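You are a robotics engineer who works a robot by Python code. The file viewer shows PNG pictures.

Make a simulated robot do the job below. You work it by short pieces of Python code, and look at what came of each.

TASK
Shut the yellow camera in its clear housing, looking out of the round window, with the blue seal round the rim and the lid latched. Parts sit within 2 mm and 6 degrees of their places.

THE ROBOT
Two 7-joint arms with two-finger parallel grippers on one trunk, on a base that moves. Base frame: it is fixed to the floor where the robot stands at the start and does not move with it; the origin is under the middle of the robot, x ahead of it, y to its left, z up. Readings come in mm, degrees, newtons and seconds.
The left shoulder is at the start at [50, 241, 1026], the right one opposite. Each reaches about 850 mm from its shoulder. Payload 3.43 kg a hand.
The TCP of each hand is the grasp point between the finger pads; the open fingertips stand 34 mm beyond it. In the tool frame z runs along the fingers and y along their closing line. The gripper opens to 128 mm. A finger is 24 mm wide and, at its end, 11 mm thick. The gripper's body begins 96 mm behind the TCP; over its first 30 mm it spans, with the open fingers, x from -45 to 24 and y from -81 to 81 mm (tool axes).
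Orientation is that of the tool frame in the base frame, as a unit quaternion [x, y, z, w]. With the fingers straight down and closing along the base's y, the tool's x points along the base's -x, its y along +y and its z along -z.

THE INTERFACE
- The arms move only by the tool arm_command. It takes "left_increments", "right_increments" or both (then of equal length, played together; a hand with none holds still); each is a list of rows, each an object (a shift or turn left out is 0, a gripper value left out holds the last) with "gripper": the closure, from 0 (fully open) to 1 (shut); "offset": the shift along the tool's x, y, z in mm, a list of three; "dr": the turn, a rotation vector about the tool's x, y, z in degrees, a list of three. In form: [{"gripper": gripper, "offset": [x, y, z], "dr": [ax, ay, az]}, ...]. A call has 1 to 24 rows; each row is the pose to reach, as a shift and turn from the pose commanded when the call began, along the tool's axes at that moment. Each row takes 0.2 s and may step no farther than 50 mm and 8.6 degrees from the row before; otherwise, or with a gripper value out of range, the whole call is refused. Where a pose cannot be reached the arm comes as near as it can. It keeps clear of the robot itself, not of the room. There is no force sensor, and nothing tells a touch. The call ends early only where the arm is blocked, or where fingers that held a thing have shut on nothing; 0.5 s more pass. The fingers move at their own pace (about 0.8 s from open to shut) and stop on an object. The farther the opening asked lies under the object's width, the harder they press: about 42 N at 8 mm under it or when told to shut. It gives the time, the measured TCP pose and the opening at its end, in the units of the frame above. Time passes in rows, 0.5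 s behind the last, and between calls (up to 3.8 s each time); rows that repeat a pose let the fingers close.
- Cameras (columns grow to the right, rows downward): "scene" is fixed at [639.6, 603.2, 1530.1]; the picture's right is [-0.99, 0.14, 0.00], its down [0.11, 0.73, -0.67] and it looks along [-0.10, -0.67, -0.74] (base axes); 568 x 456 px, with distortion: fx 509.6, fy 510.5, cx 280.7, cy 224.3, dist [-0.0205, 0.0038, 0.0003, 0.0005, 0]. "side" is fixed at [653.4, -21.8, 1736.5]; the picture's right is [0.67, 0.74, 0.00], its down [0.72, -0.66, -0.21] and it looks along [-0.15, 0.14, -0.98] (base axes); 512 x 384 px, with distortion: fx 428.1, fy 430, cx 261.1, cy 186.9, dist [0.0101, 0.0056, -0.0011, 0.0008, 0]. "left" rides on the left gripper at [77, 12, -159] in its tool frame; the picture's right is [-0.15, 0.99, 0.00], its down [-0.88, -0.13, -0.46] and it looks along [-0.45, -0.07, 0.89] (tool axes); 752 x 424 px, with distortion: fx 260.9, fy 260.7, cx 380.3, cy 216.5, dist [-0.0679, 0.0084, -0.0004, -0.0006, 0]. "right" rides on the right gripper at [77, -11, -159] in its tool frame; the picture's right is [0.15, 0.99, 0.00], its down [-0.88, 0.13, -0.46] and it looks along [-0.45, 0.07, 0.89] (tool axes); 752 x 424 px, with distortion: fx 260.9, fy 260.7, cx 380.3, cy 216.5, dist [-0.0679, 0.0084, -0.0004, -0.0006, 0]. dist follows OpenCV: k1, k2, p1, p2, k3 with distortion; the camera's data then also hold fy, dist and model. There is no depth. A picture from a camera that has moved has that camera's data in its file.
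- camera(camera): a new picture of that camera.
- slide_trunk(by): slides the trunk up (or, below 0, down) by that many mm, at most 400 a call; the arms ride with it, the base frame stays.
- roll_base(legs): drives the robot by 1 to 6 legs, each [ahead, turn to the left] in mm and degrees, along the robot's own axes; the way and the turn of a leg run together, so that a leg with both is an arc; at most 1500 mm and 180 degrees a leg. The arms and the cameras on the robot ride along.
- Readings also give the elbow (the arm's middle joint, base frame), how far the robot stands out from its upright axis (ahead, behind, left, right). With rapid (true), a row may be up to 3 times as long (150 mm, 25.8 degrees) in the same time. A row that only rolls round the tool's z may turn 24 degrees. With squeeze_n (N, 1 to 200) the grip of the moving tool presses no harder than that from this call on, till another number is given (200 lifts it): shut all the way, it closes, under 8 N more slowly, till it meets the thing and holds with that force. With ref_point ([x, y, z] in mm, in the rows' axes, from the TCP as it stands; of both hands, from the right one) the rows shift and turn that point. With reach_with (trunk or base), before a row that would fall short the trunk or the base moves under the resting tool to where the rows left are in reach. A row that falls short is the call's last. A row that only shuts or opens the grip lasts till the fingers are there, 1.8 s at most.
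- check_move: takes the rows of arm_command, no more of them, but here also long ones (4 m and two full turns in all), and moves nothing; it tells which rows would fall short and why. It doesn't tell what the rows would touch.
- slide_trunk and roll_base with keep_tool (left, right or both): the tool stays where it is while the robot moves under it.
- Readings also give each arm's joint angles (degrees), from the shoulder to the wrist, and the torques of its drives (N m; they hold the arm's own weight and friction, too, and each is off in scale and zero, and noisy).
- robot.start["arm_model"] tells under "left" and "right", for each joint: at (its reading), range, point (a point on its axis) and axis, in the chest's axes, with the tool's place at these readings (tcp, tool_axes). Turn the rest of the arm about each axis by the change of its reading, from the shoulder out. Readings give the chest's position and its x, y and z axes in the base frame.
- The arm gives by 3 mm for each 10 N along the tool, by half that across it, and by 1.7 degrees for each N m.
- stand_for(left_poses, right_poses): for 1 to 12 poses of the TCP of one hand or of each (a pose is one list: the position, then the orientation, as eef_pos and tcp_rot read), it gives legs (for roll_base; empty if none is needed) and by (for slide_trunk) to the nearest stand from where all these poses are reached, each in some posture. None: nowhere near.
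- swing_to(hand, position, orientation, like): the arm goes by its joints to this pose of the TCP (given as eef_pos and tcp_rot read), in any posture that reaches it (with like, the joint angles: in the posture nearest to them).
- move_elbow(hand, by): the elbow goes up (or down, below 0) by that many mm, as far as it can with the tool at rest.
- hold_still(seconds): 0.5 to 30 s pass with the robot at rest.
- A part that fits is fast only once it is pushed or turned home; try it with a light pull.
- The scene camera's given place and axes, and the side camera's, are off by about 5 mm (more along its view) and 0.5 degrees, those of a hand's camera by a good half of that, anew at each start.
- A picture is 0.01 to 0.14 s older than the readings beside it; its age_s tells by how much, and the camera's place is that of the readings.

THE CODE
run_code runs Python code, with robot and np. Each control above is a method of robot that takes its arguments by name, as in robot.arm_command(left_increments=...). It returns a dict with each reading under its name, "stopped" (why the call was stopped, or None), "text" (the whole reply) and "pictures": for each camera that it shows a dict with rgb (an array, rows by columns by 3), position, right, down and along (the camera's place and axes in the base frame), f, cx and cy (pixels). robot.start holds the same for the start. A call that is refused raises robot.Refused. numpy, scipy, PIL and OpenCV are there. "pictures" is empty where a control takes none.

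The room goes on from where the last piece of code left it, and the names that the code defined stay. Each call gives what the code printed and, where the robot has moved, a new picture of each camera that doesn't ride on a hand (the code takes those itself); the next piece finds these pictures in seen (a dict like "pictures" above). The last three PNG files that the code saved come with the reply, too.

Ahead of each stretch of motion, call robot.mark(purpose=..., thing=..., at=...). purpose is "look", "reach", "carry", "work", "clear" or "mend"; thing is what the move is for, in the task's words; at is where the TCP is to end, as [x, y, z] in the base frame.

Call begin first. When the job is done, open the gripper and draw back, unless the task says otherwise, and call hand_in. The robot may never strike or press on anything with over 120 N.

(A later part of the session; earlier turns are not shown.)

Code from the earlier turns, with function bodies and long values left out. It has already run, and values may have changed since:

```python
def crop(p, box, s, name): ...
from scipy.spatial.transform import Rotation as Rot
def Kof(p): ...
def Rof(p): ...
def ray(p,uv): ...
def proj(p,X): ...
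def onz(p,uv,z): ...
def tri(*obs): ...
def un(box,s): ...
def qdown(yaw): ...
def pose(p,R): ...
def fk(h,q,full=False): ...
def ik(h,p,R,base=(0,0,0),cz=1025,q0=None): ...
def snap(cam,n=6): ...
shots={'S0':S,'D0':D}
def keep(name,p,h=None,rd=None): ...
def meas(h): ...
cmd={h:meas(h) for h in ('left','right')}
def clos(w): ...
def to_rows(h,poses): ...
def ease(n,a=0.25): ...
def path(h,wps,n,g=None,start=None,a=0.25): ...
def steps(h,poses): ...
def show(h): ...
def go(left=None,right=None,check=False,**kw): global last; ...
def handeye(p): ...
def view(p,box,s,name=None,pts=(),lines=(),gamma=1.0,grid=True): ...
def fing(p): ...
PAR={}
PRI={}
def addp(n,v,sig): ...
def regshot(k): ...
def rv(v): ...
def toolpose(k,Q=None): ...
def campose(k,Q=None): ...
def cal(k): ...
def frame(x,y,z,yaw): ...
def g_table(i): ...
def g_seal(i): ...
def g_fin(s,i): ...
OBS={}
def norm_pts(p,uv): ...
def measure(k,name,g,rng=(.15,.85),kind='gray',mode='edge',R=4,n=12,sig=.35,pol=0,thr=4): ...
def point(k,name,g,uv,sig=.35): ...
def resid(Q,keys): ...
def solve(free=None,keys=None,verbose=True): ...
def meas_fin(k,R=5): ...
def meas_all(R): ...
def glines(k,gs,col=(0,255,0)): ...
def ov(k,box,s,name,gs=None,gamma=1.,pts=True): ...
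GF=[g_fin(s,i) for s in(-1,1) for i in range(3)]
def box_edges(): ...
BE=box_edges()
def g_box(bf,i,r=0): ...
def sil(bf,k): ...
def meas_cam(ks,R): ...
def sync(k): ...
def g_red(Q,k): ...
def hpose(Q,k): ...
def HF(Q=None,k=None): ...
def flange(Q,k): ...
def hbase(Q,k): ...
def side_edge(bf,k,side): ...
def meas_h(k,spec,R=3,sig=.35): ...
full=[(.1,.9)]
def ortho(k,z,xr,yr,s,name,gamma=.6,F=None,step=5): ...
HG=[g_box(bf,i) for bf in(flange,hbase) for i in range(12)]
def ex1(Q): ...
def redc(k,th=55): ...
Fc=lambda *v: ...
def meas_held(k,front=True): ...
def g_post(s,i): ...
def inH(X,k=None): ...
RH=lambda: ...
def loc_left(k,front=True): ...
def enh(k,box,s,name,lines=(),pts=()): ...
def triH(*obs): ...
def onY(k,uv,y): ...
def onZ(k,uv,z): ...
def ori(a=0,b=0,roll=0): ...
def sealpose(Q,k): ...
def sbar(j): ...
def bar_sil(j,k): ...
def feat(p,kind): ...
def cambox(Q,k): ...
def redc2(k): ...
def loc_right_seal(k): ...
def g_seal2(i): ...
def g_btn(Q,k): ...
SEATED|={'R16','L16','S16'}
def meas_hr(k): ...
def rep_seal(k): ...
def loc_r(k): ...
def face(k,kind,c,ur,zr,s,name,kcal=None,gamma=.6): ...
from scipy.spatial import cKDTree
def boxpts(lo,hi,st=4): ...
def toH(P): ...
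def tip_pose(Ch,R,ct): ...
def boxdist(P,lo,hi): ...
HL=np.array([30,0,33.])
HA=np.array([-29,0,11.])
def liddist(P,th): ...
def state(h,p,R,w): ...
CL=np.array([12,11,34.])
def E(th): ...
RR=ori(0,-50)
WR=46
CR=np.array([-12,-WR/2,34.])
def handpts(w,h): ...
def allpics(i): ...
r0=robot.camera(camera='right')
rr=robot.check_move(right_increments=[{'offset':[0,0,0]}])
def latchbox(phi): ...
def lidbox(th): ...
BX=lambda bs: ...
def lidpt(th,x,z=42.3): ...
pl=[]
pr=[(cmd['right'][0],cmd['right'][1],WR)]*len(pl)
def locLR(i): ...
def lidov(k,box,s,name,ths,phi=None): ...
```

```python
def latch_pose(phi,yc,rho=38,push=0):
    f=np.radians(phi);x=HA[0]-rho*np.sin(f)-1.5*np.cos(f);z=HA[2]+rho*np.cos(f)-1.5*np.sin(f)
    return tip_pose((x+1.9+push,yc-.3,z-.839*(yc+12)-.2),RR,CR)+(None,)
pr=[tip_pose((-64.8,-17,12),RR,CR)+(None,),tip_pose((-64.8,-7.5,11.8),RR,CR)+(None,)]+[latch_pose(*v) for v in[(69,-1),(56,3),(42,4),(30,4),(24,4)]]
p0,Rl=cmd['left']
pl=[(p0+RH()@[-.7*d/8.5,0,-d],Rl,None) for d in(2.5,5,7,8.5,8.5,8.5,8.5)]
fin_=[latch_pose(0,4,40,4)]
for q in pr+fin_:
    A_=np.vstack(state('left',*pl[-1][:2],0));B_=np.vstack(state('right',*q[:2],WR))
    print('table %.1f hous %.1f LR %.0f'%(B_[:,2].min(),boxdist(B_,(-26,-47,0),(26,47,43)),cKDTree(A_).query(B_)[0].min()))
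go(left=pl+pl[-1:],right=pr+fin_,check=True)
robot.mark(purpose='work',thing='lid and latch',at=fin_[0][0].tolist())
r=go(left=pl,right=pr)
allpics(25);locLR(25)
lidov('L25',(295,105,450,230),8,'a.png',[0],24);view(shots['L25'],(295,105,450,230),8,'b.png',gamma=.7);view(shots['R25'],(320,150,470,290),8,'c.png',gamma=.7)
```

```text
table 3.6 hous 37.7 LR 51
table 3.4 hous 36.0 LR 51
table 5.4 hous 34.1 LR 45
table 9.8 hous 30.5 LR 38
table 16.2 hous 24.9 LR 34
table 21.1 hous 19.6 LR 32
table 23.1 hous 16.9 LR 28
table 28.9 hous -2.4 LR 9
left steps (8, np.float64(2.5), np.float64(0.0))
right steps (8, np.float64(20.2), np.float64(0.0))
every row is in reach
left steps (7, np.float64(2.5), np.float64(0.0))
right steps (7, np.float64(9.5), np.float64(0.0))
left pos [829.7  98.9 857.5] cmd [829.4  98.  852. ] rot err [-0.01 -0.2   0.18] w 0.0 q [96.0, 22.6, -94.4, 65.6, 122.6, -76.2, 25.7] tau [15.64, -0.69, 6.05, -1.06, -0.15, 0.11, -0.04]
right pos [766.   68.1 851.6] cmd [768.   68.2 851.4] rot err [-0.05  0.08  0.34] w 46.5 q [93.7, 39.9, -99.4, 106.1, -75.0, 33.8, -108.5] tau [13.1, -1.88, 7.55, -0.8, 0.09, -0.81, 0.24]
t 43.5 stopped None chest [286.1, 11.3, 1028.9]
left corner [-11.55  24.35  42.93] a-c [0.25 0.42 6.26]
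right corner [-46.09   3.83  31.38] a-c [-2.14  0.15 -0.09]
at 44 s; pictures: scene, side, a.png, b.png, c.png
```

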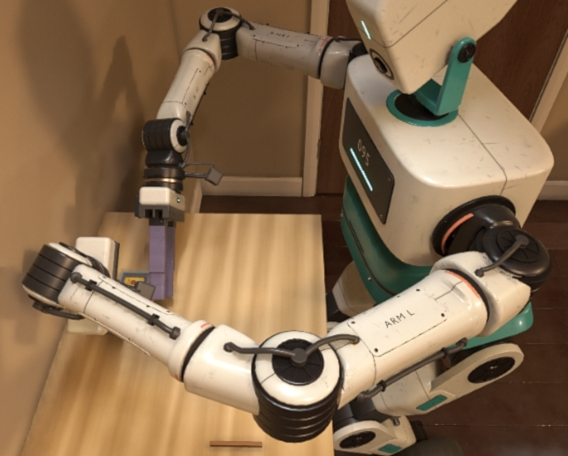

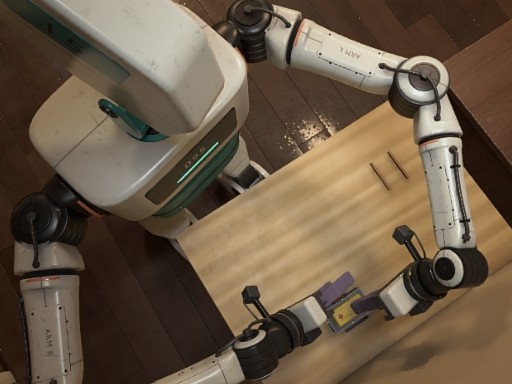

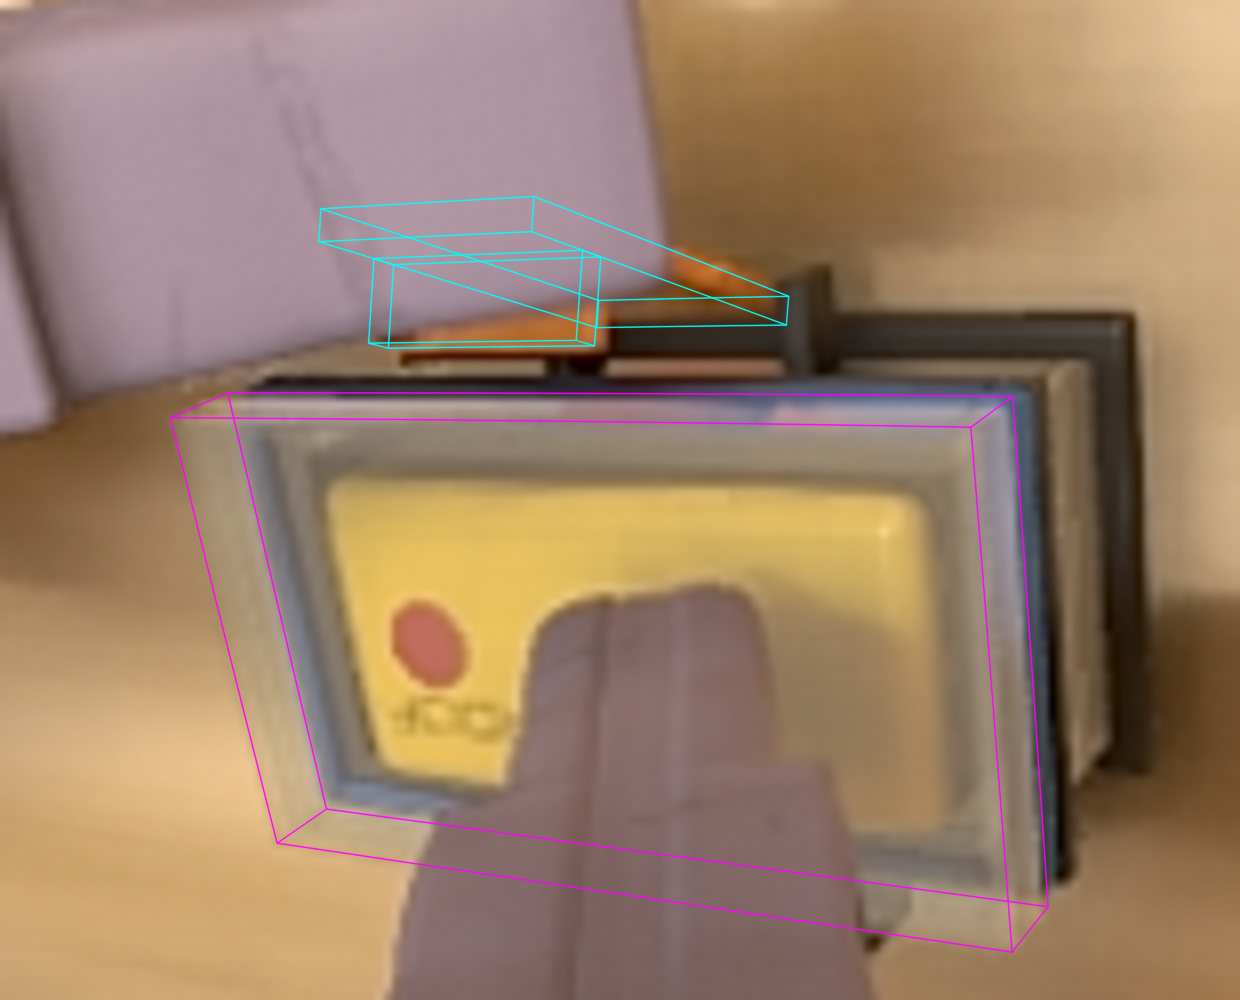

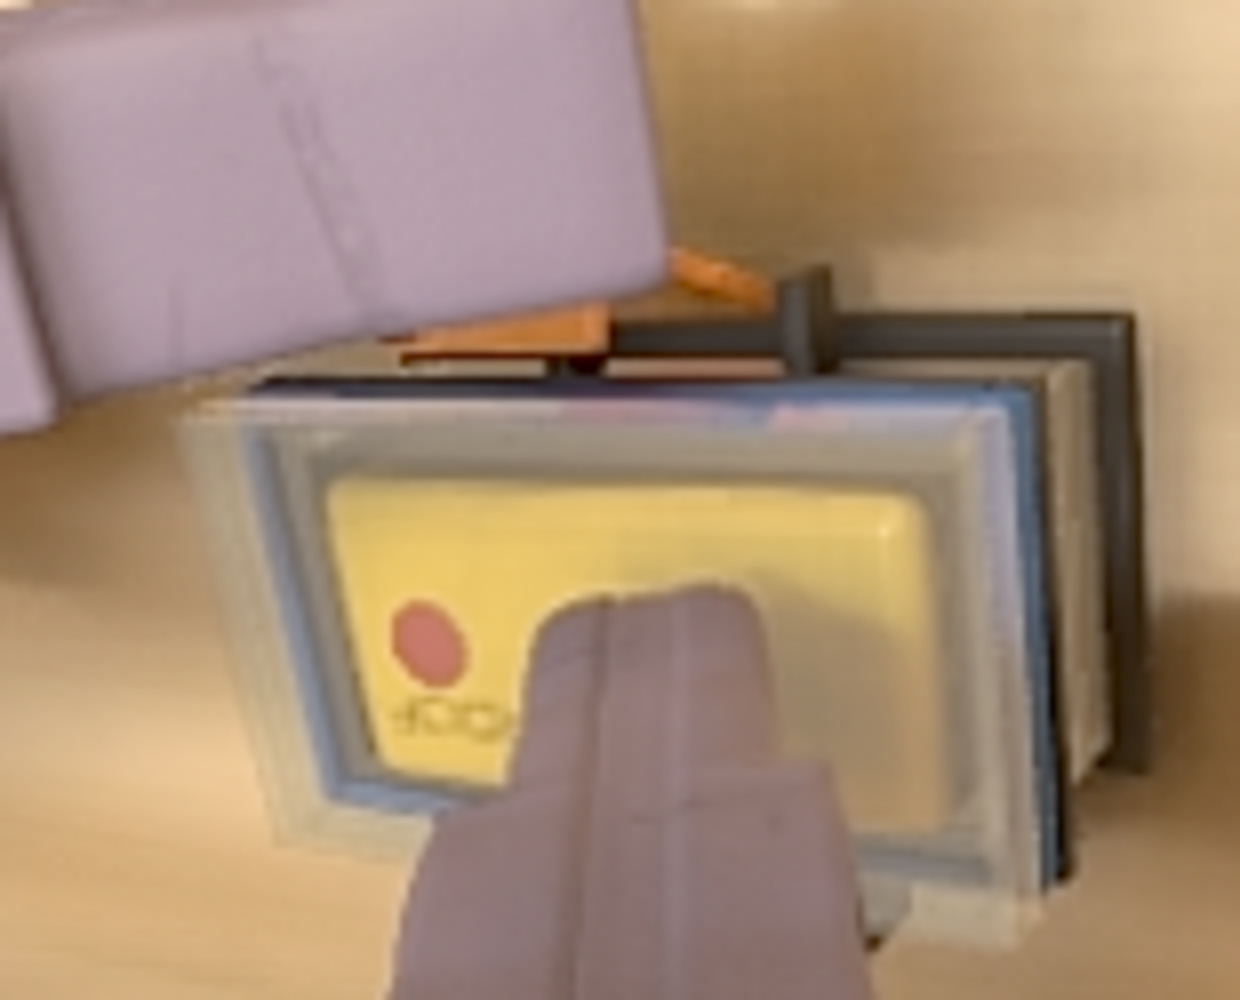

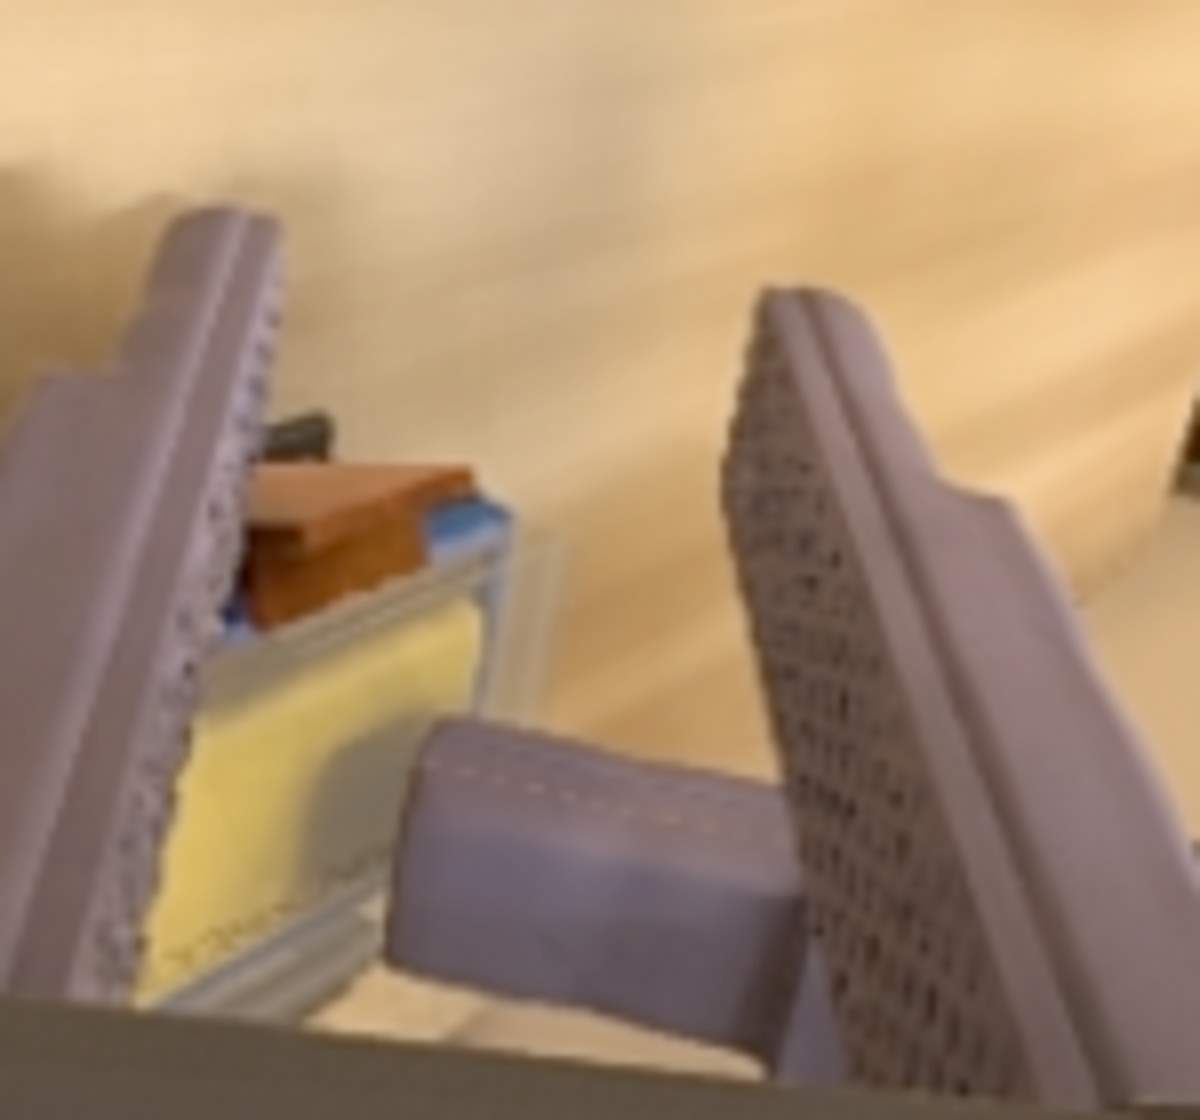

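```python
p0,Rl=cmd['left']
pl=[(p0+[0,0,-d],Rl,None) for d in(2,3,3,3)]
pr=[latch_pose(19,4,38),latch_pose(11,4,39),latch_pose(4,4,39.5),latch_pose(0,4,39.5,.8)]
r=go(left=pl,right=pr)
allpics(26)
def locLR(i):
    k=f'L{i}';PRI['n'+k]=(np.zeros(6),np.array([.9,.9,.9,.12,.12,.12]));SEATED.add(k)
    for R in(3,2):
        meas_h(k,[(hbase,'-x',[(.7,.95)]),(hbase,'+y',full)],R,.25)
        point(k,'red',g_btn,redc2(k),.3)
        solve(['n'+k],[kk for kk in OBS if kk[0]==k],verbose=False)
    T,A=toolpose(k);print('left corner',inH(T+A@CL),'a-c',RH().T@(T-cmd['left'][0]))
    k=f'R{i}';T,A=toolpose(k);print('right corner',inH(T+A@CR),'a-c',RH().T@(T-cmd['right'][0]))
locLR(26)
lidov('R26',(320,170,450,270),9,'a.png',[0],0);view(shots['L26'],(295,105,450,230),8,'b.png',gamma=.7);view(shots['R26'],(320,170,450,270),9,'c.png',gamma=.7)
```

```text
left steps (4, np.float64(2.0), np.float64(0.0))
right steps (4, np.float64(5.5), np.float64(0.0))
left pos [829.7  98.6 858.4] cmd [829.4  98.  849. ] rot err [-0.26 -0.52  0.27] w 0.0 q [95.8, 22.9, -94.3, 66.0, 122.3, -75.8, 25.8] tau [12.51, -1.78, 2.78, 0.91, -0.15, -0.48, -0.02]
right pos [780.   66.1 858.5] cmd [783.9  65.7 856.7] rot err [-0.05  0.13  0.24] w 46.5 q [92.8, 39.4, -97.5, 102.8, -72.0, 36.1, -112.3] tau [13.74, -0.99, 7.81, -1.99, -0.11, -0.84, 0.1]
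t 44.5 stopped None chest [286.1, 13.6, 1029.8]
left corner [-11.95  24.52  42.64] a-c [-0.3   0.66  9.01]
right corner [-31.78   4.37  38.16] a-c [-3.89  0.68  1.31]
at 45 s; pictures: scene, side, a.png, b.png, c.png
```

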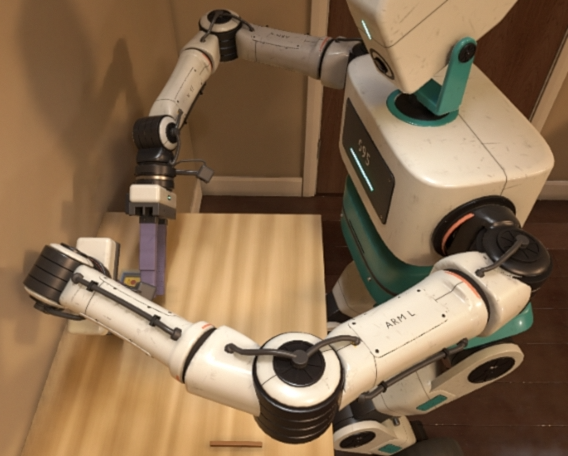

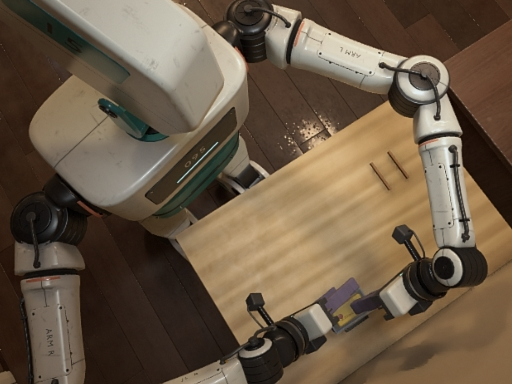

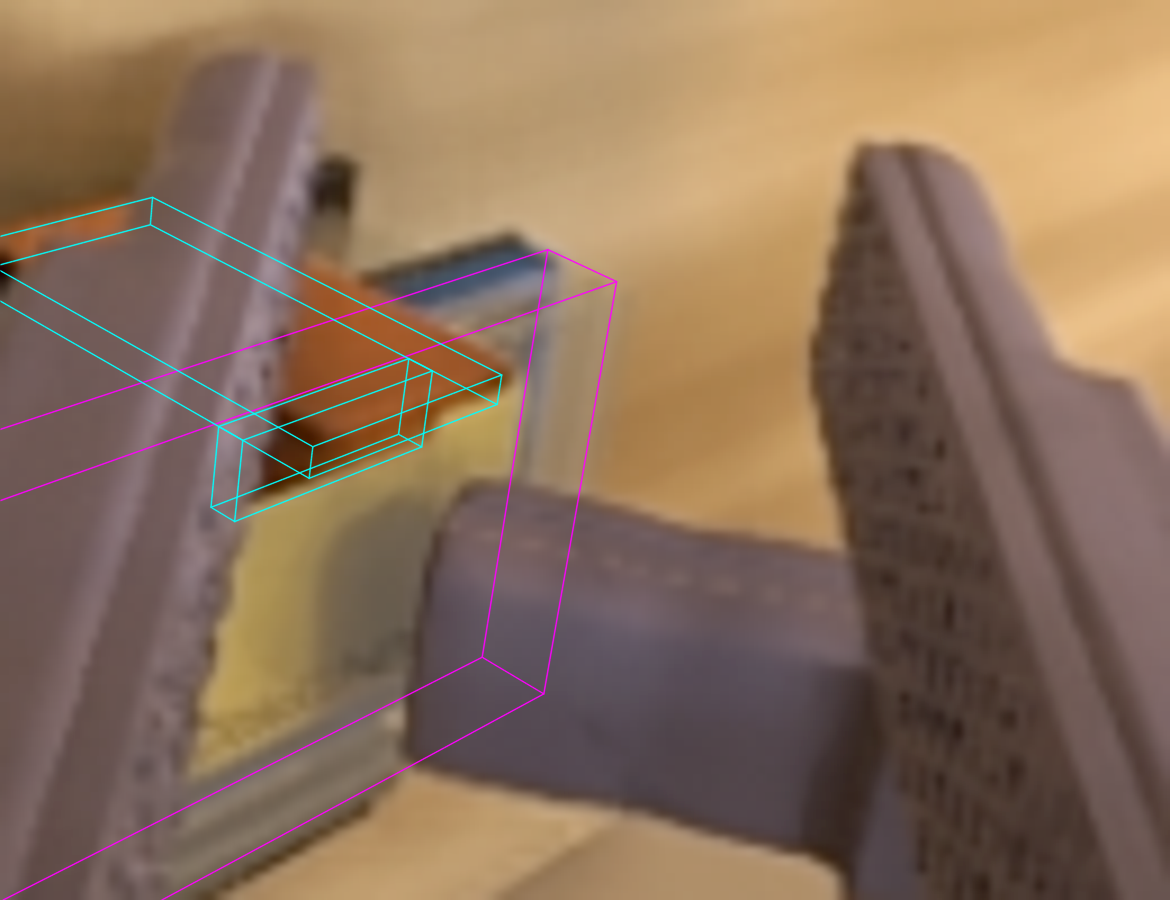

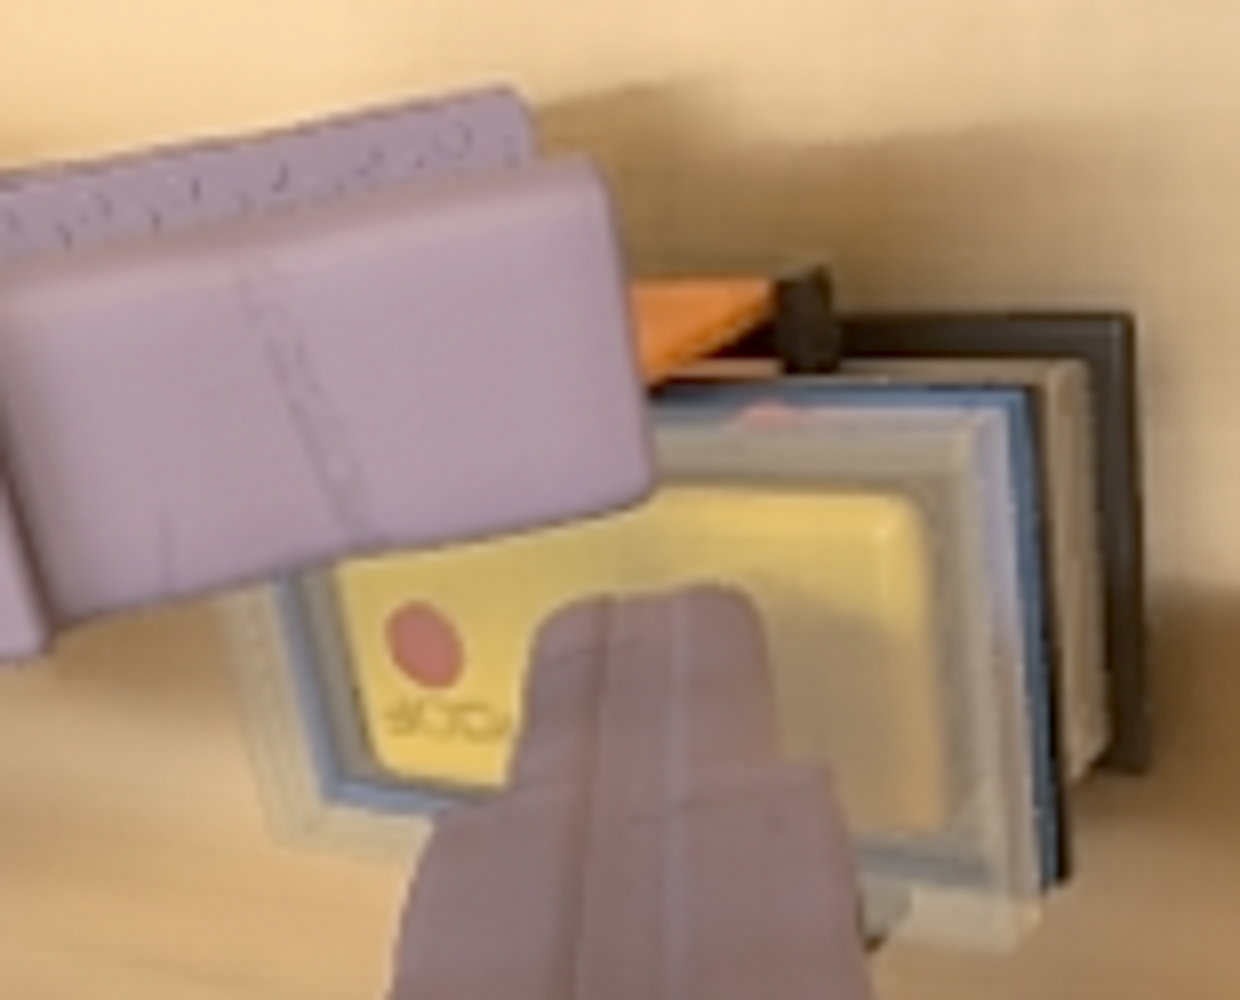

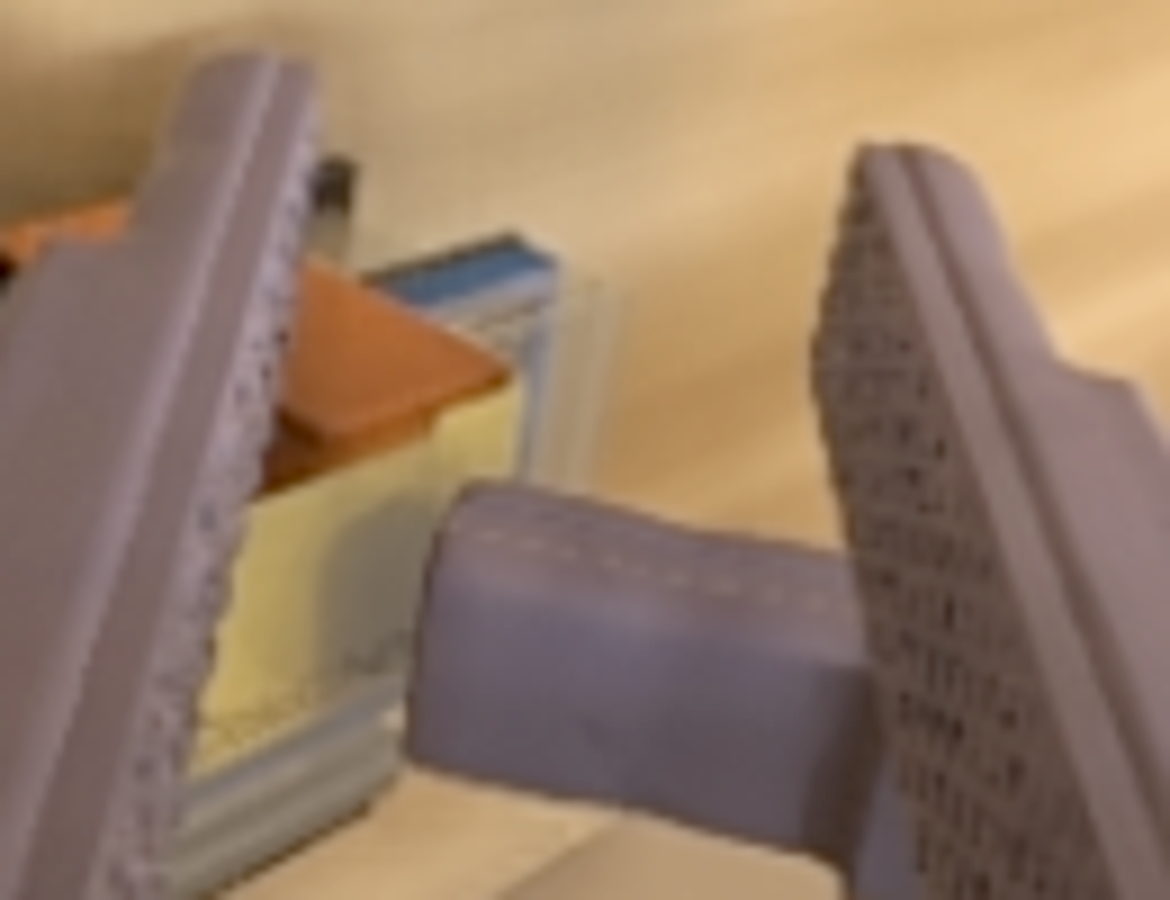

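```python
r=go(right=[latch_pose(0,4,39,2.8),latch_pose(0,4,39,4.3)])
allpics(27);locLR(27)
lidov('R27',(310,170,450,270),9,'a.png',[0],0);view(shots['L27'],(295,105,450,230),8,'b.png',gamma=.7);view(shots['R27'],(320,170,450,270),9,'c.png',gamma=.7)
```

```text
right steps (2, np.float64(2.1), np.float64(0.0))
right pos [780.6  66.3 856.3] cmd [787.4  65.1 856.2] rot err [-0.01  0.54  0.43] w 46.1 q [92.4, 39.3, -97.0, 102.2, -71.0, 36.6, -113.3] tau [13.91, 1.35, 7.28, -5.14, -1.12, -1.15, -0.02]
t 45.1 stopped None chest [285.7, 13.7, 1029.8]
left corner [-11.94  24.51  42.63] a-c [-0.36  0.64  9.02]
right corner [-31.51   4.09  36.39] a-c [-6.81  0.38  0.14]
at 45 s; pictures: scene, side, a.png, b.png, c.png
```

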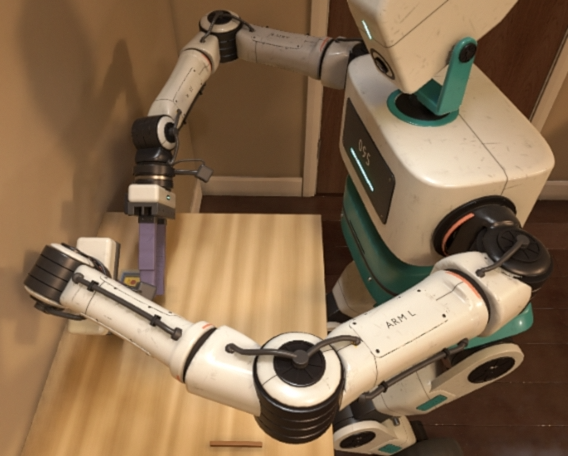

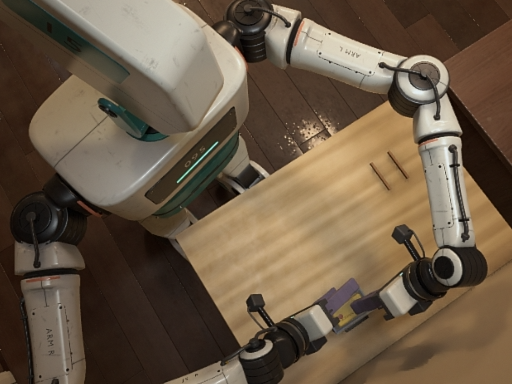

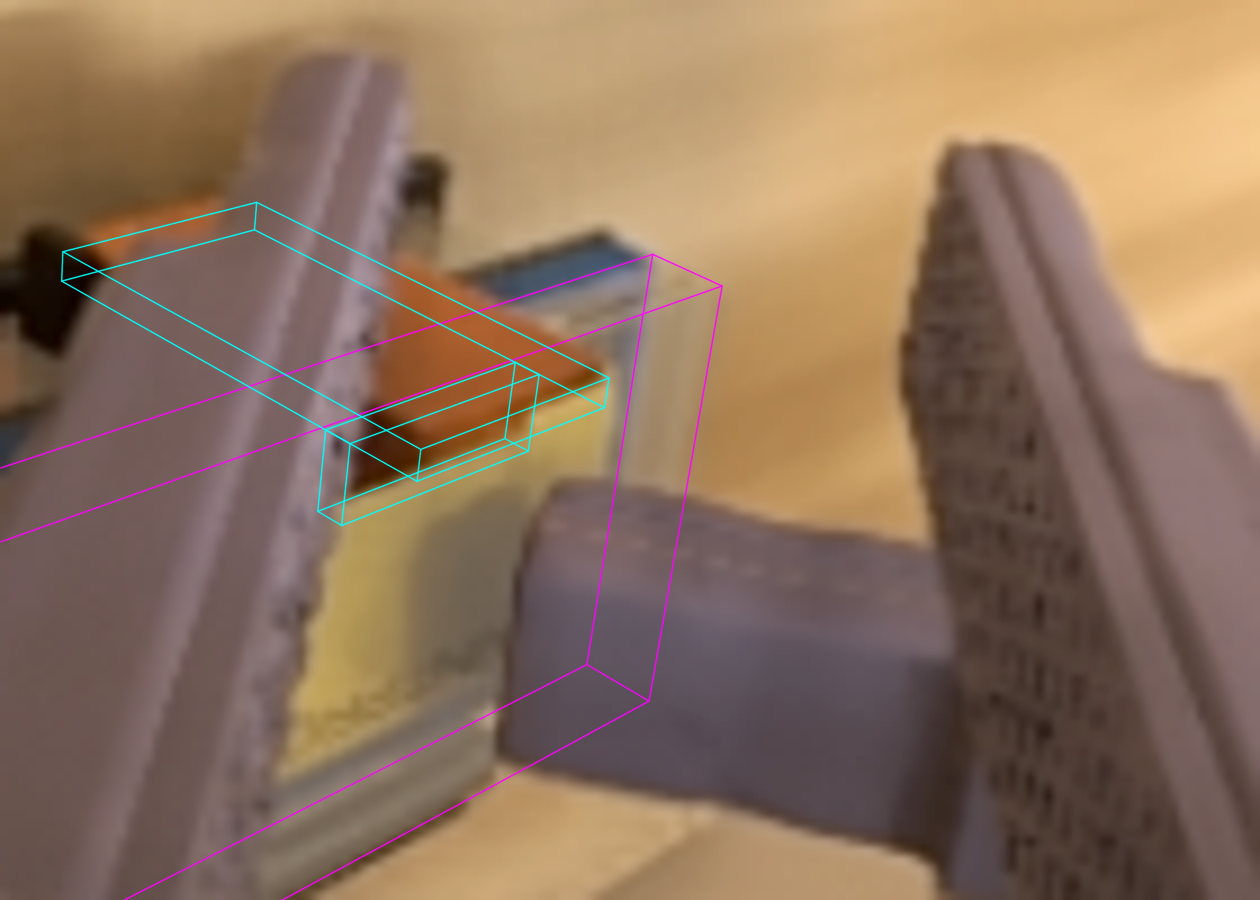

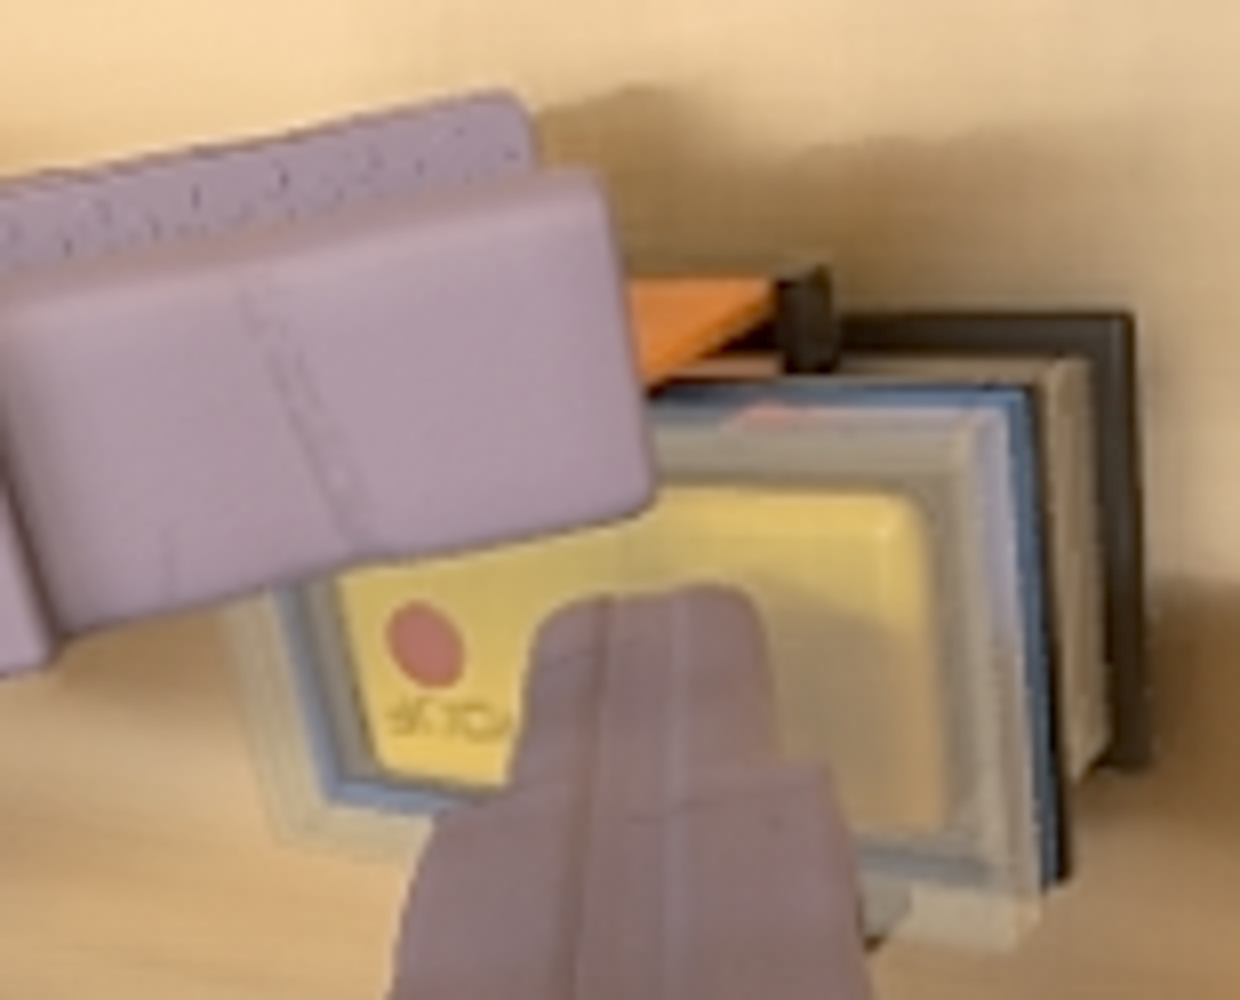

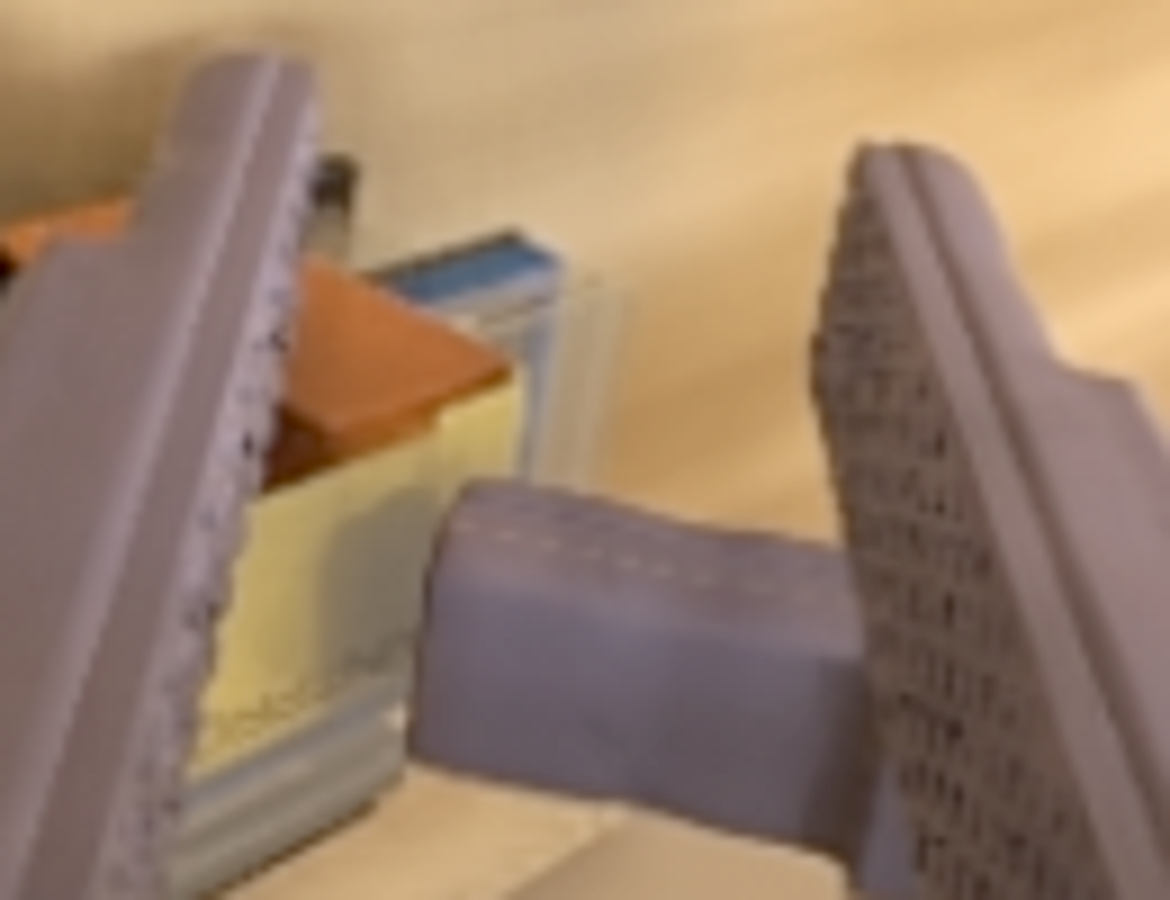

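```python
k='R27';PRI['n'+k]=(np.zeros(6),np.array([.9,.9,.9,.12,.12,.12]))
view(shots[k],(270,170,400,290),9,'a.png',gamma=.6)
for R in(3,2):
    meas_h(k,[(hbase,'-x',[(.05,.27)]),(flange,'-x',[(.8,.97)]) if False else (hbase,'-x',[(.05,.27)])],R,.25)
    i=[i for i,e in enumerate(BE) if e[0][0]==e[1][0]==-1 and e[0][2]==e[1][2]==-1][0]
    measure(k,'fl',g_box(flange,i),rng=(.8,.97),R=R,n=8,sig=.3)
    solve(['n'+k],[kk for kk in OBS if kk[0]==k],verbose=False)
print(PAR['n'+k]);T,A=toolpose(k);print('right corner',inH(T+A@CR))
a=un((320,170),9);b=un((295,105),8)
print('R27 +y outer edge',[onY('R27',a(*u),12) for u in[(312,260),(410,315),(508,368)]],'-y tip',onY('R27',a(325,440),-12),'root',onY('R27',a(-10,240),-12))
print('L27 +y outer edge',[onY('L27',b(*u),12) for u in[(775,283),(700,333),(650,366)]])
ov(k,(270,170,400,290),9,'b.png',HG+BX(latchbox(0)),gamma=.6)
```

```text
[-1.58  0.25 -0.04  0.13  0.09 -0.19]
right corner [-33.15   4.13  36.36]
R27 +y outer edge [array([-33.6,  12. ,  29.6]), array([-32.9,  12. ,  42.5]), array([-32.5,  12. ,  54.6])] -y tip [-32.7 -12.   55.2] root [-34.4 -12.   11.5]
L27 +y outer edge [array([-31.6,  12. ,  10.5]), array([-30.7,  12. ,  26.7]), array([-30.1,  12. ,  36.5])]
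at 45 s; pictures: a.png, b.png
```

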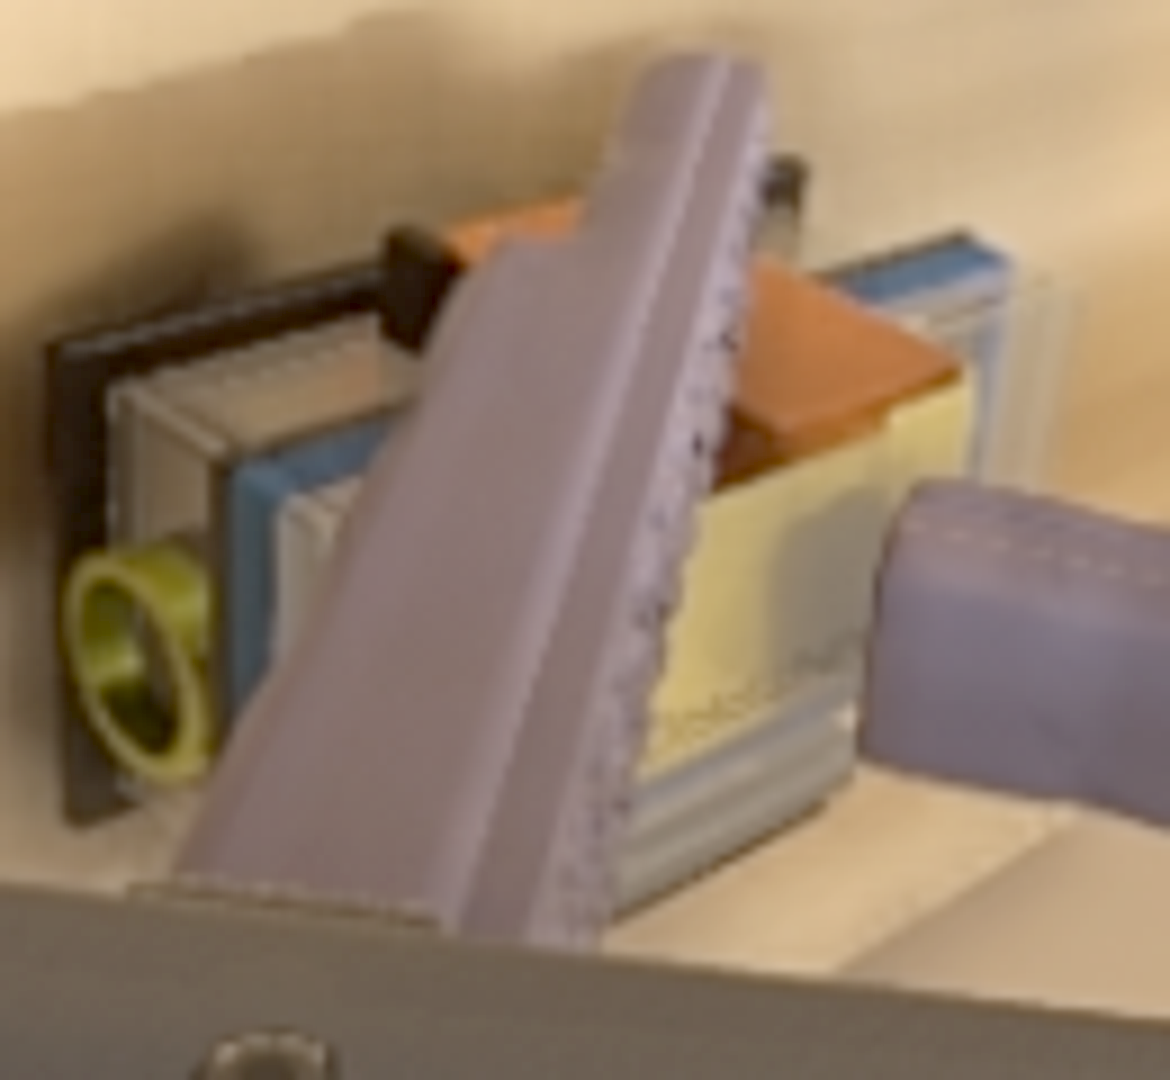

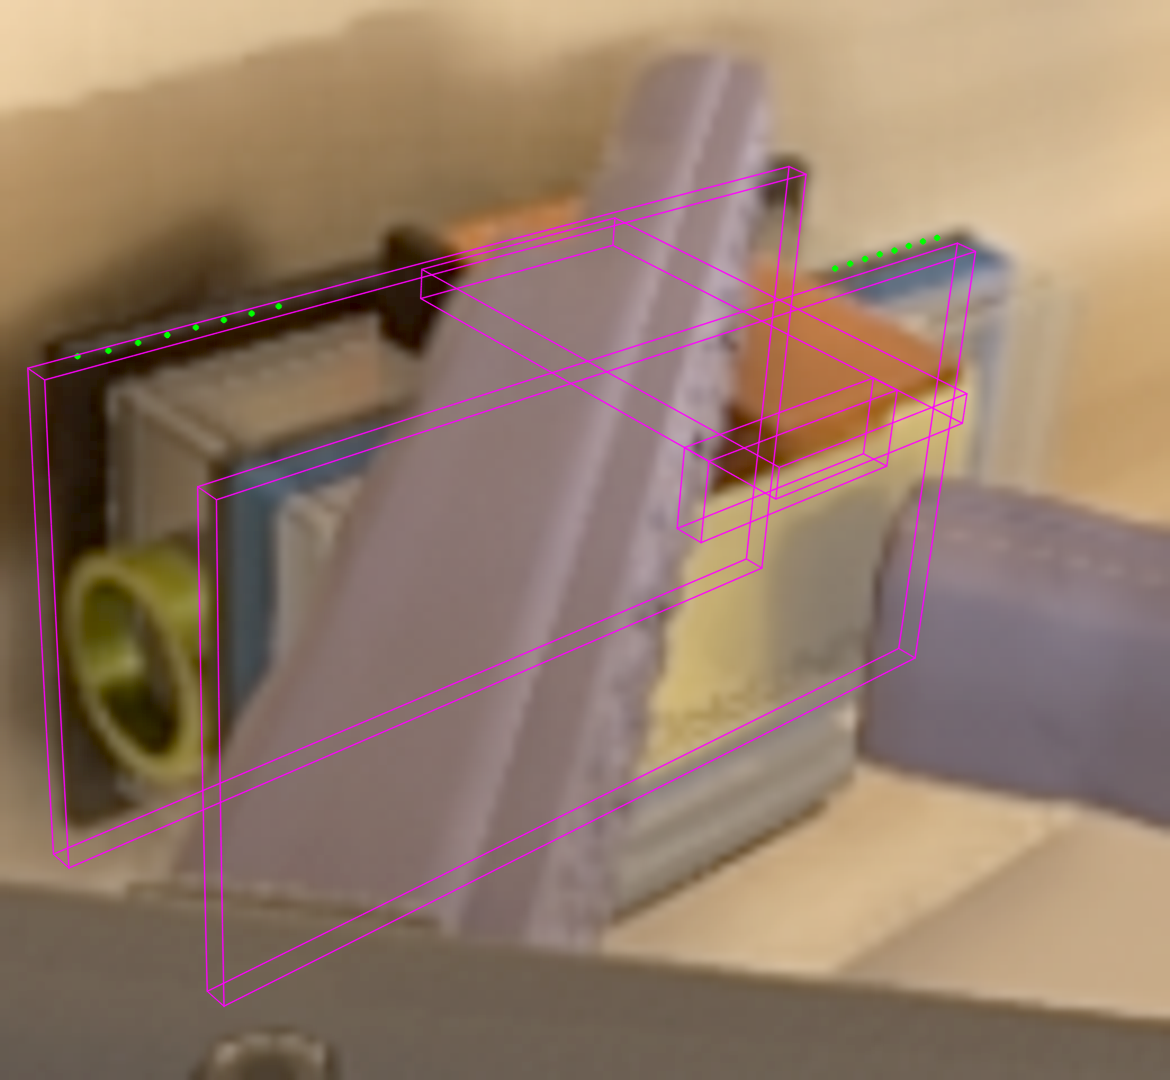

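```python
k='R27';c=un((270,170),9)
for kk in [kk for kk in OBS if kk[0]==k]: OBS.pop(kk)
for j,(X,u) in enumerate([((-26,-46.9,0),(46,345)),((26,-46.9,0),(62,820)),((-26,46.9,0),(790,152)),((-26,46.9,25.8),(966,229)),((-26,-46.9,25.8),(210,458))]):
    point(k,f'c{j}',(lambda X:lambda Q,k:(HF(Q,k)(*X),))(X),c(*u),.4)
solve(['n'+k],[kk for kk in OBS if kk[0]==k])
print('R27 +y outer edge',[onY('R27',a(*u),12) for u in[(312,260),(410,315),(508,368)]],'-y tip',onY('R27',a(325,440),-12),'root',onY('R27',a(-10,240),-12))
p0,Rl=cmd['left']
pl=[(p0+RH()@d,Rl,None) for d in([0,0,2],[0,0,7],[0,1,14],[0,5,26],[0,11,39],[0,15,46])]
q0=latch_pose(0,4,39,-1.3)[0]
pr=[(q0+RH()@d,RR,None) for d in([1.5,0,0],[0,0,0],[-1.5,0,0],[-8,-4,2],[-16,-16,9],[-20,-25,15])]
robot.mark(purpose='clear',thing='lid and latch',at=pl[-1][0].tolist())
r=go(left=pl,right=pr)
allpics(28)
view(shots['L28'],(295,105,450,230),8,'a.png',gamma=.7);view(shots['R28'],(280,180,440,305),8,'b.png',gamma=.7);view(shots['D28'],(300,260,420,370),8,'c.png',gamma=.7)
```

```text
nR27 [-0.53 -1.71  0.86 -0.03 -0.02  0.02] +- [0.4  0.33 0.49 0.11 0.12 0.11]
cost 17.432327401867315 bad: [(('R27', 'c1'), 0.55)]
R27 +y outer edge [array([-31.1,  12. ,  28.8]), array([-30.5,  12. ,  41.9]), array([-30.1,  12. ,  54.2])] -y tip [-30.  -12.   54.6] root [-31.6 -12.   10.1]
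left steps (6, np.float64(14.3), np.float64(0.0))
right steps (6, np.float64(16.0), np.float64(0.0))
left pos [832.4 113.  896.7] cmd [831.7 112.9 895. ] rot err [0.12 0.01 0.12] w 0.0 q [100.7, 23.0, -94.9, 63.5, 125.9, -80.6, 25.1] tau [19.51, -0.57, 9.19, -2.05, 0.4, 0.21, -0.08]
right pos [757.8  44.6 870.7] cmd [758.2  44.4 871.2] rot err [-0.06  0.02 -0.06] w 46.5 q [97.0, 44.9, -99.3, 110.1, -71.7, 35.8, -109.7] tau [12.2, -2.28, 7.75, -1.28, 0.25, -0.65, 0.18]
t 46.8 stopped None chest [287.5, 12.9, 1025.3]
at 47 s; pictures: scene, side, a.png, b.png, c.png
```

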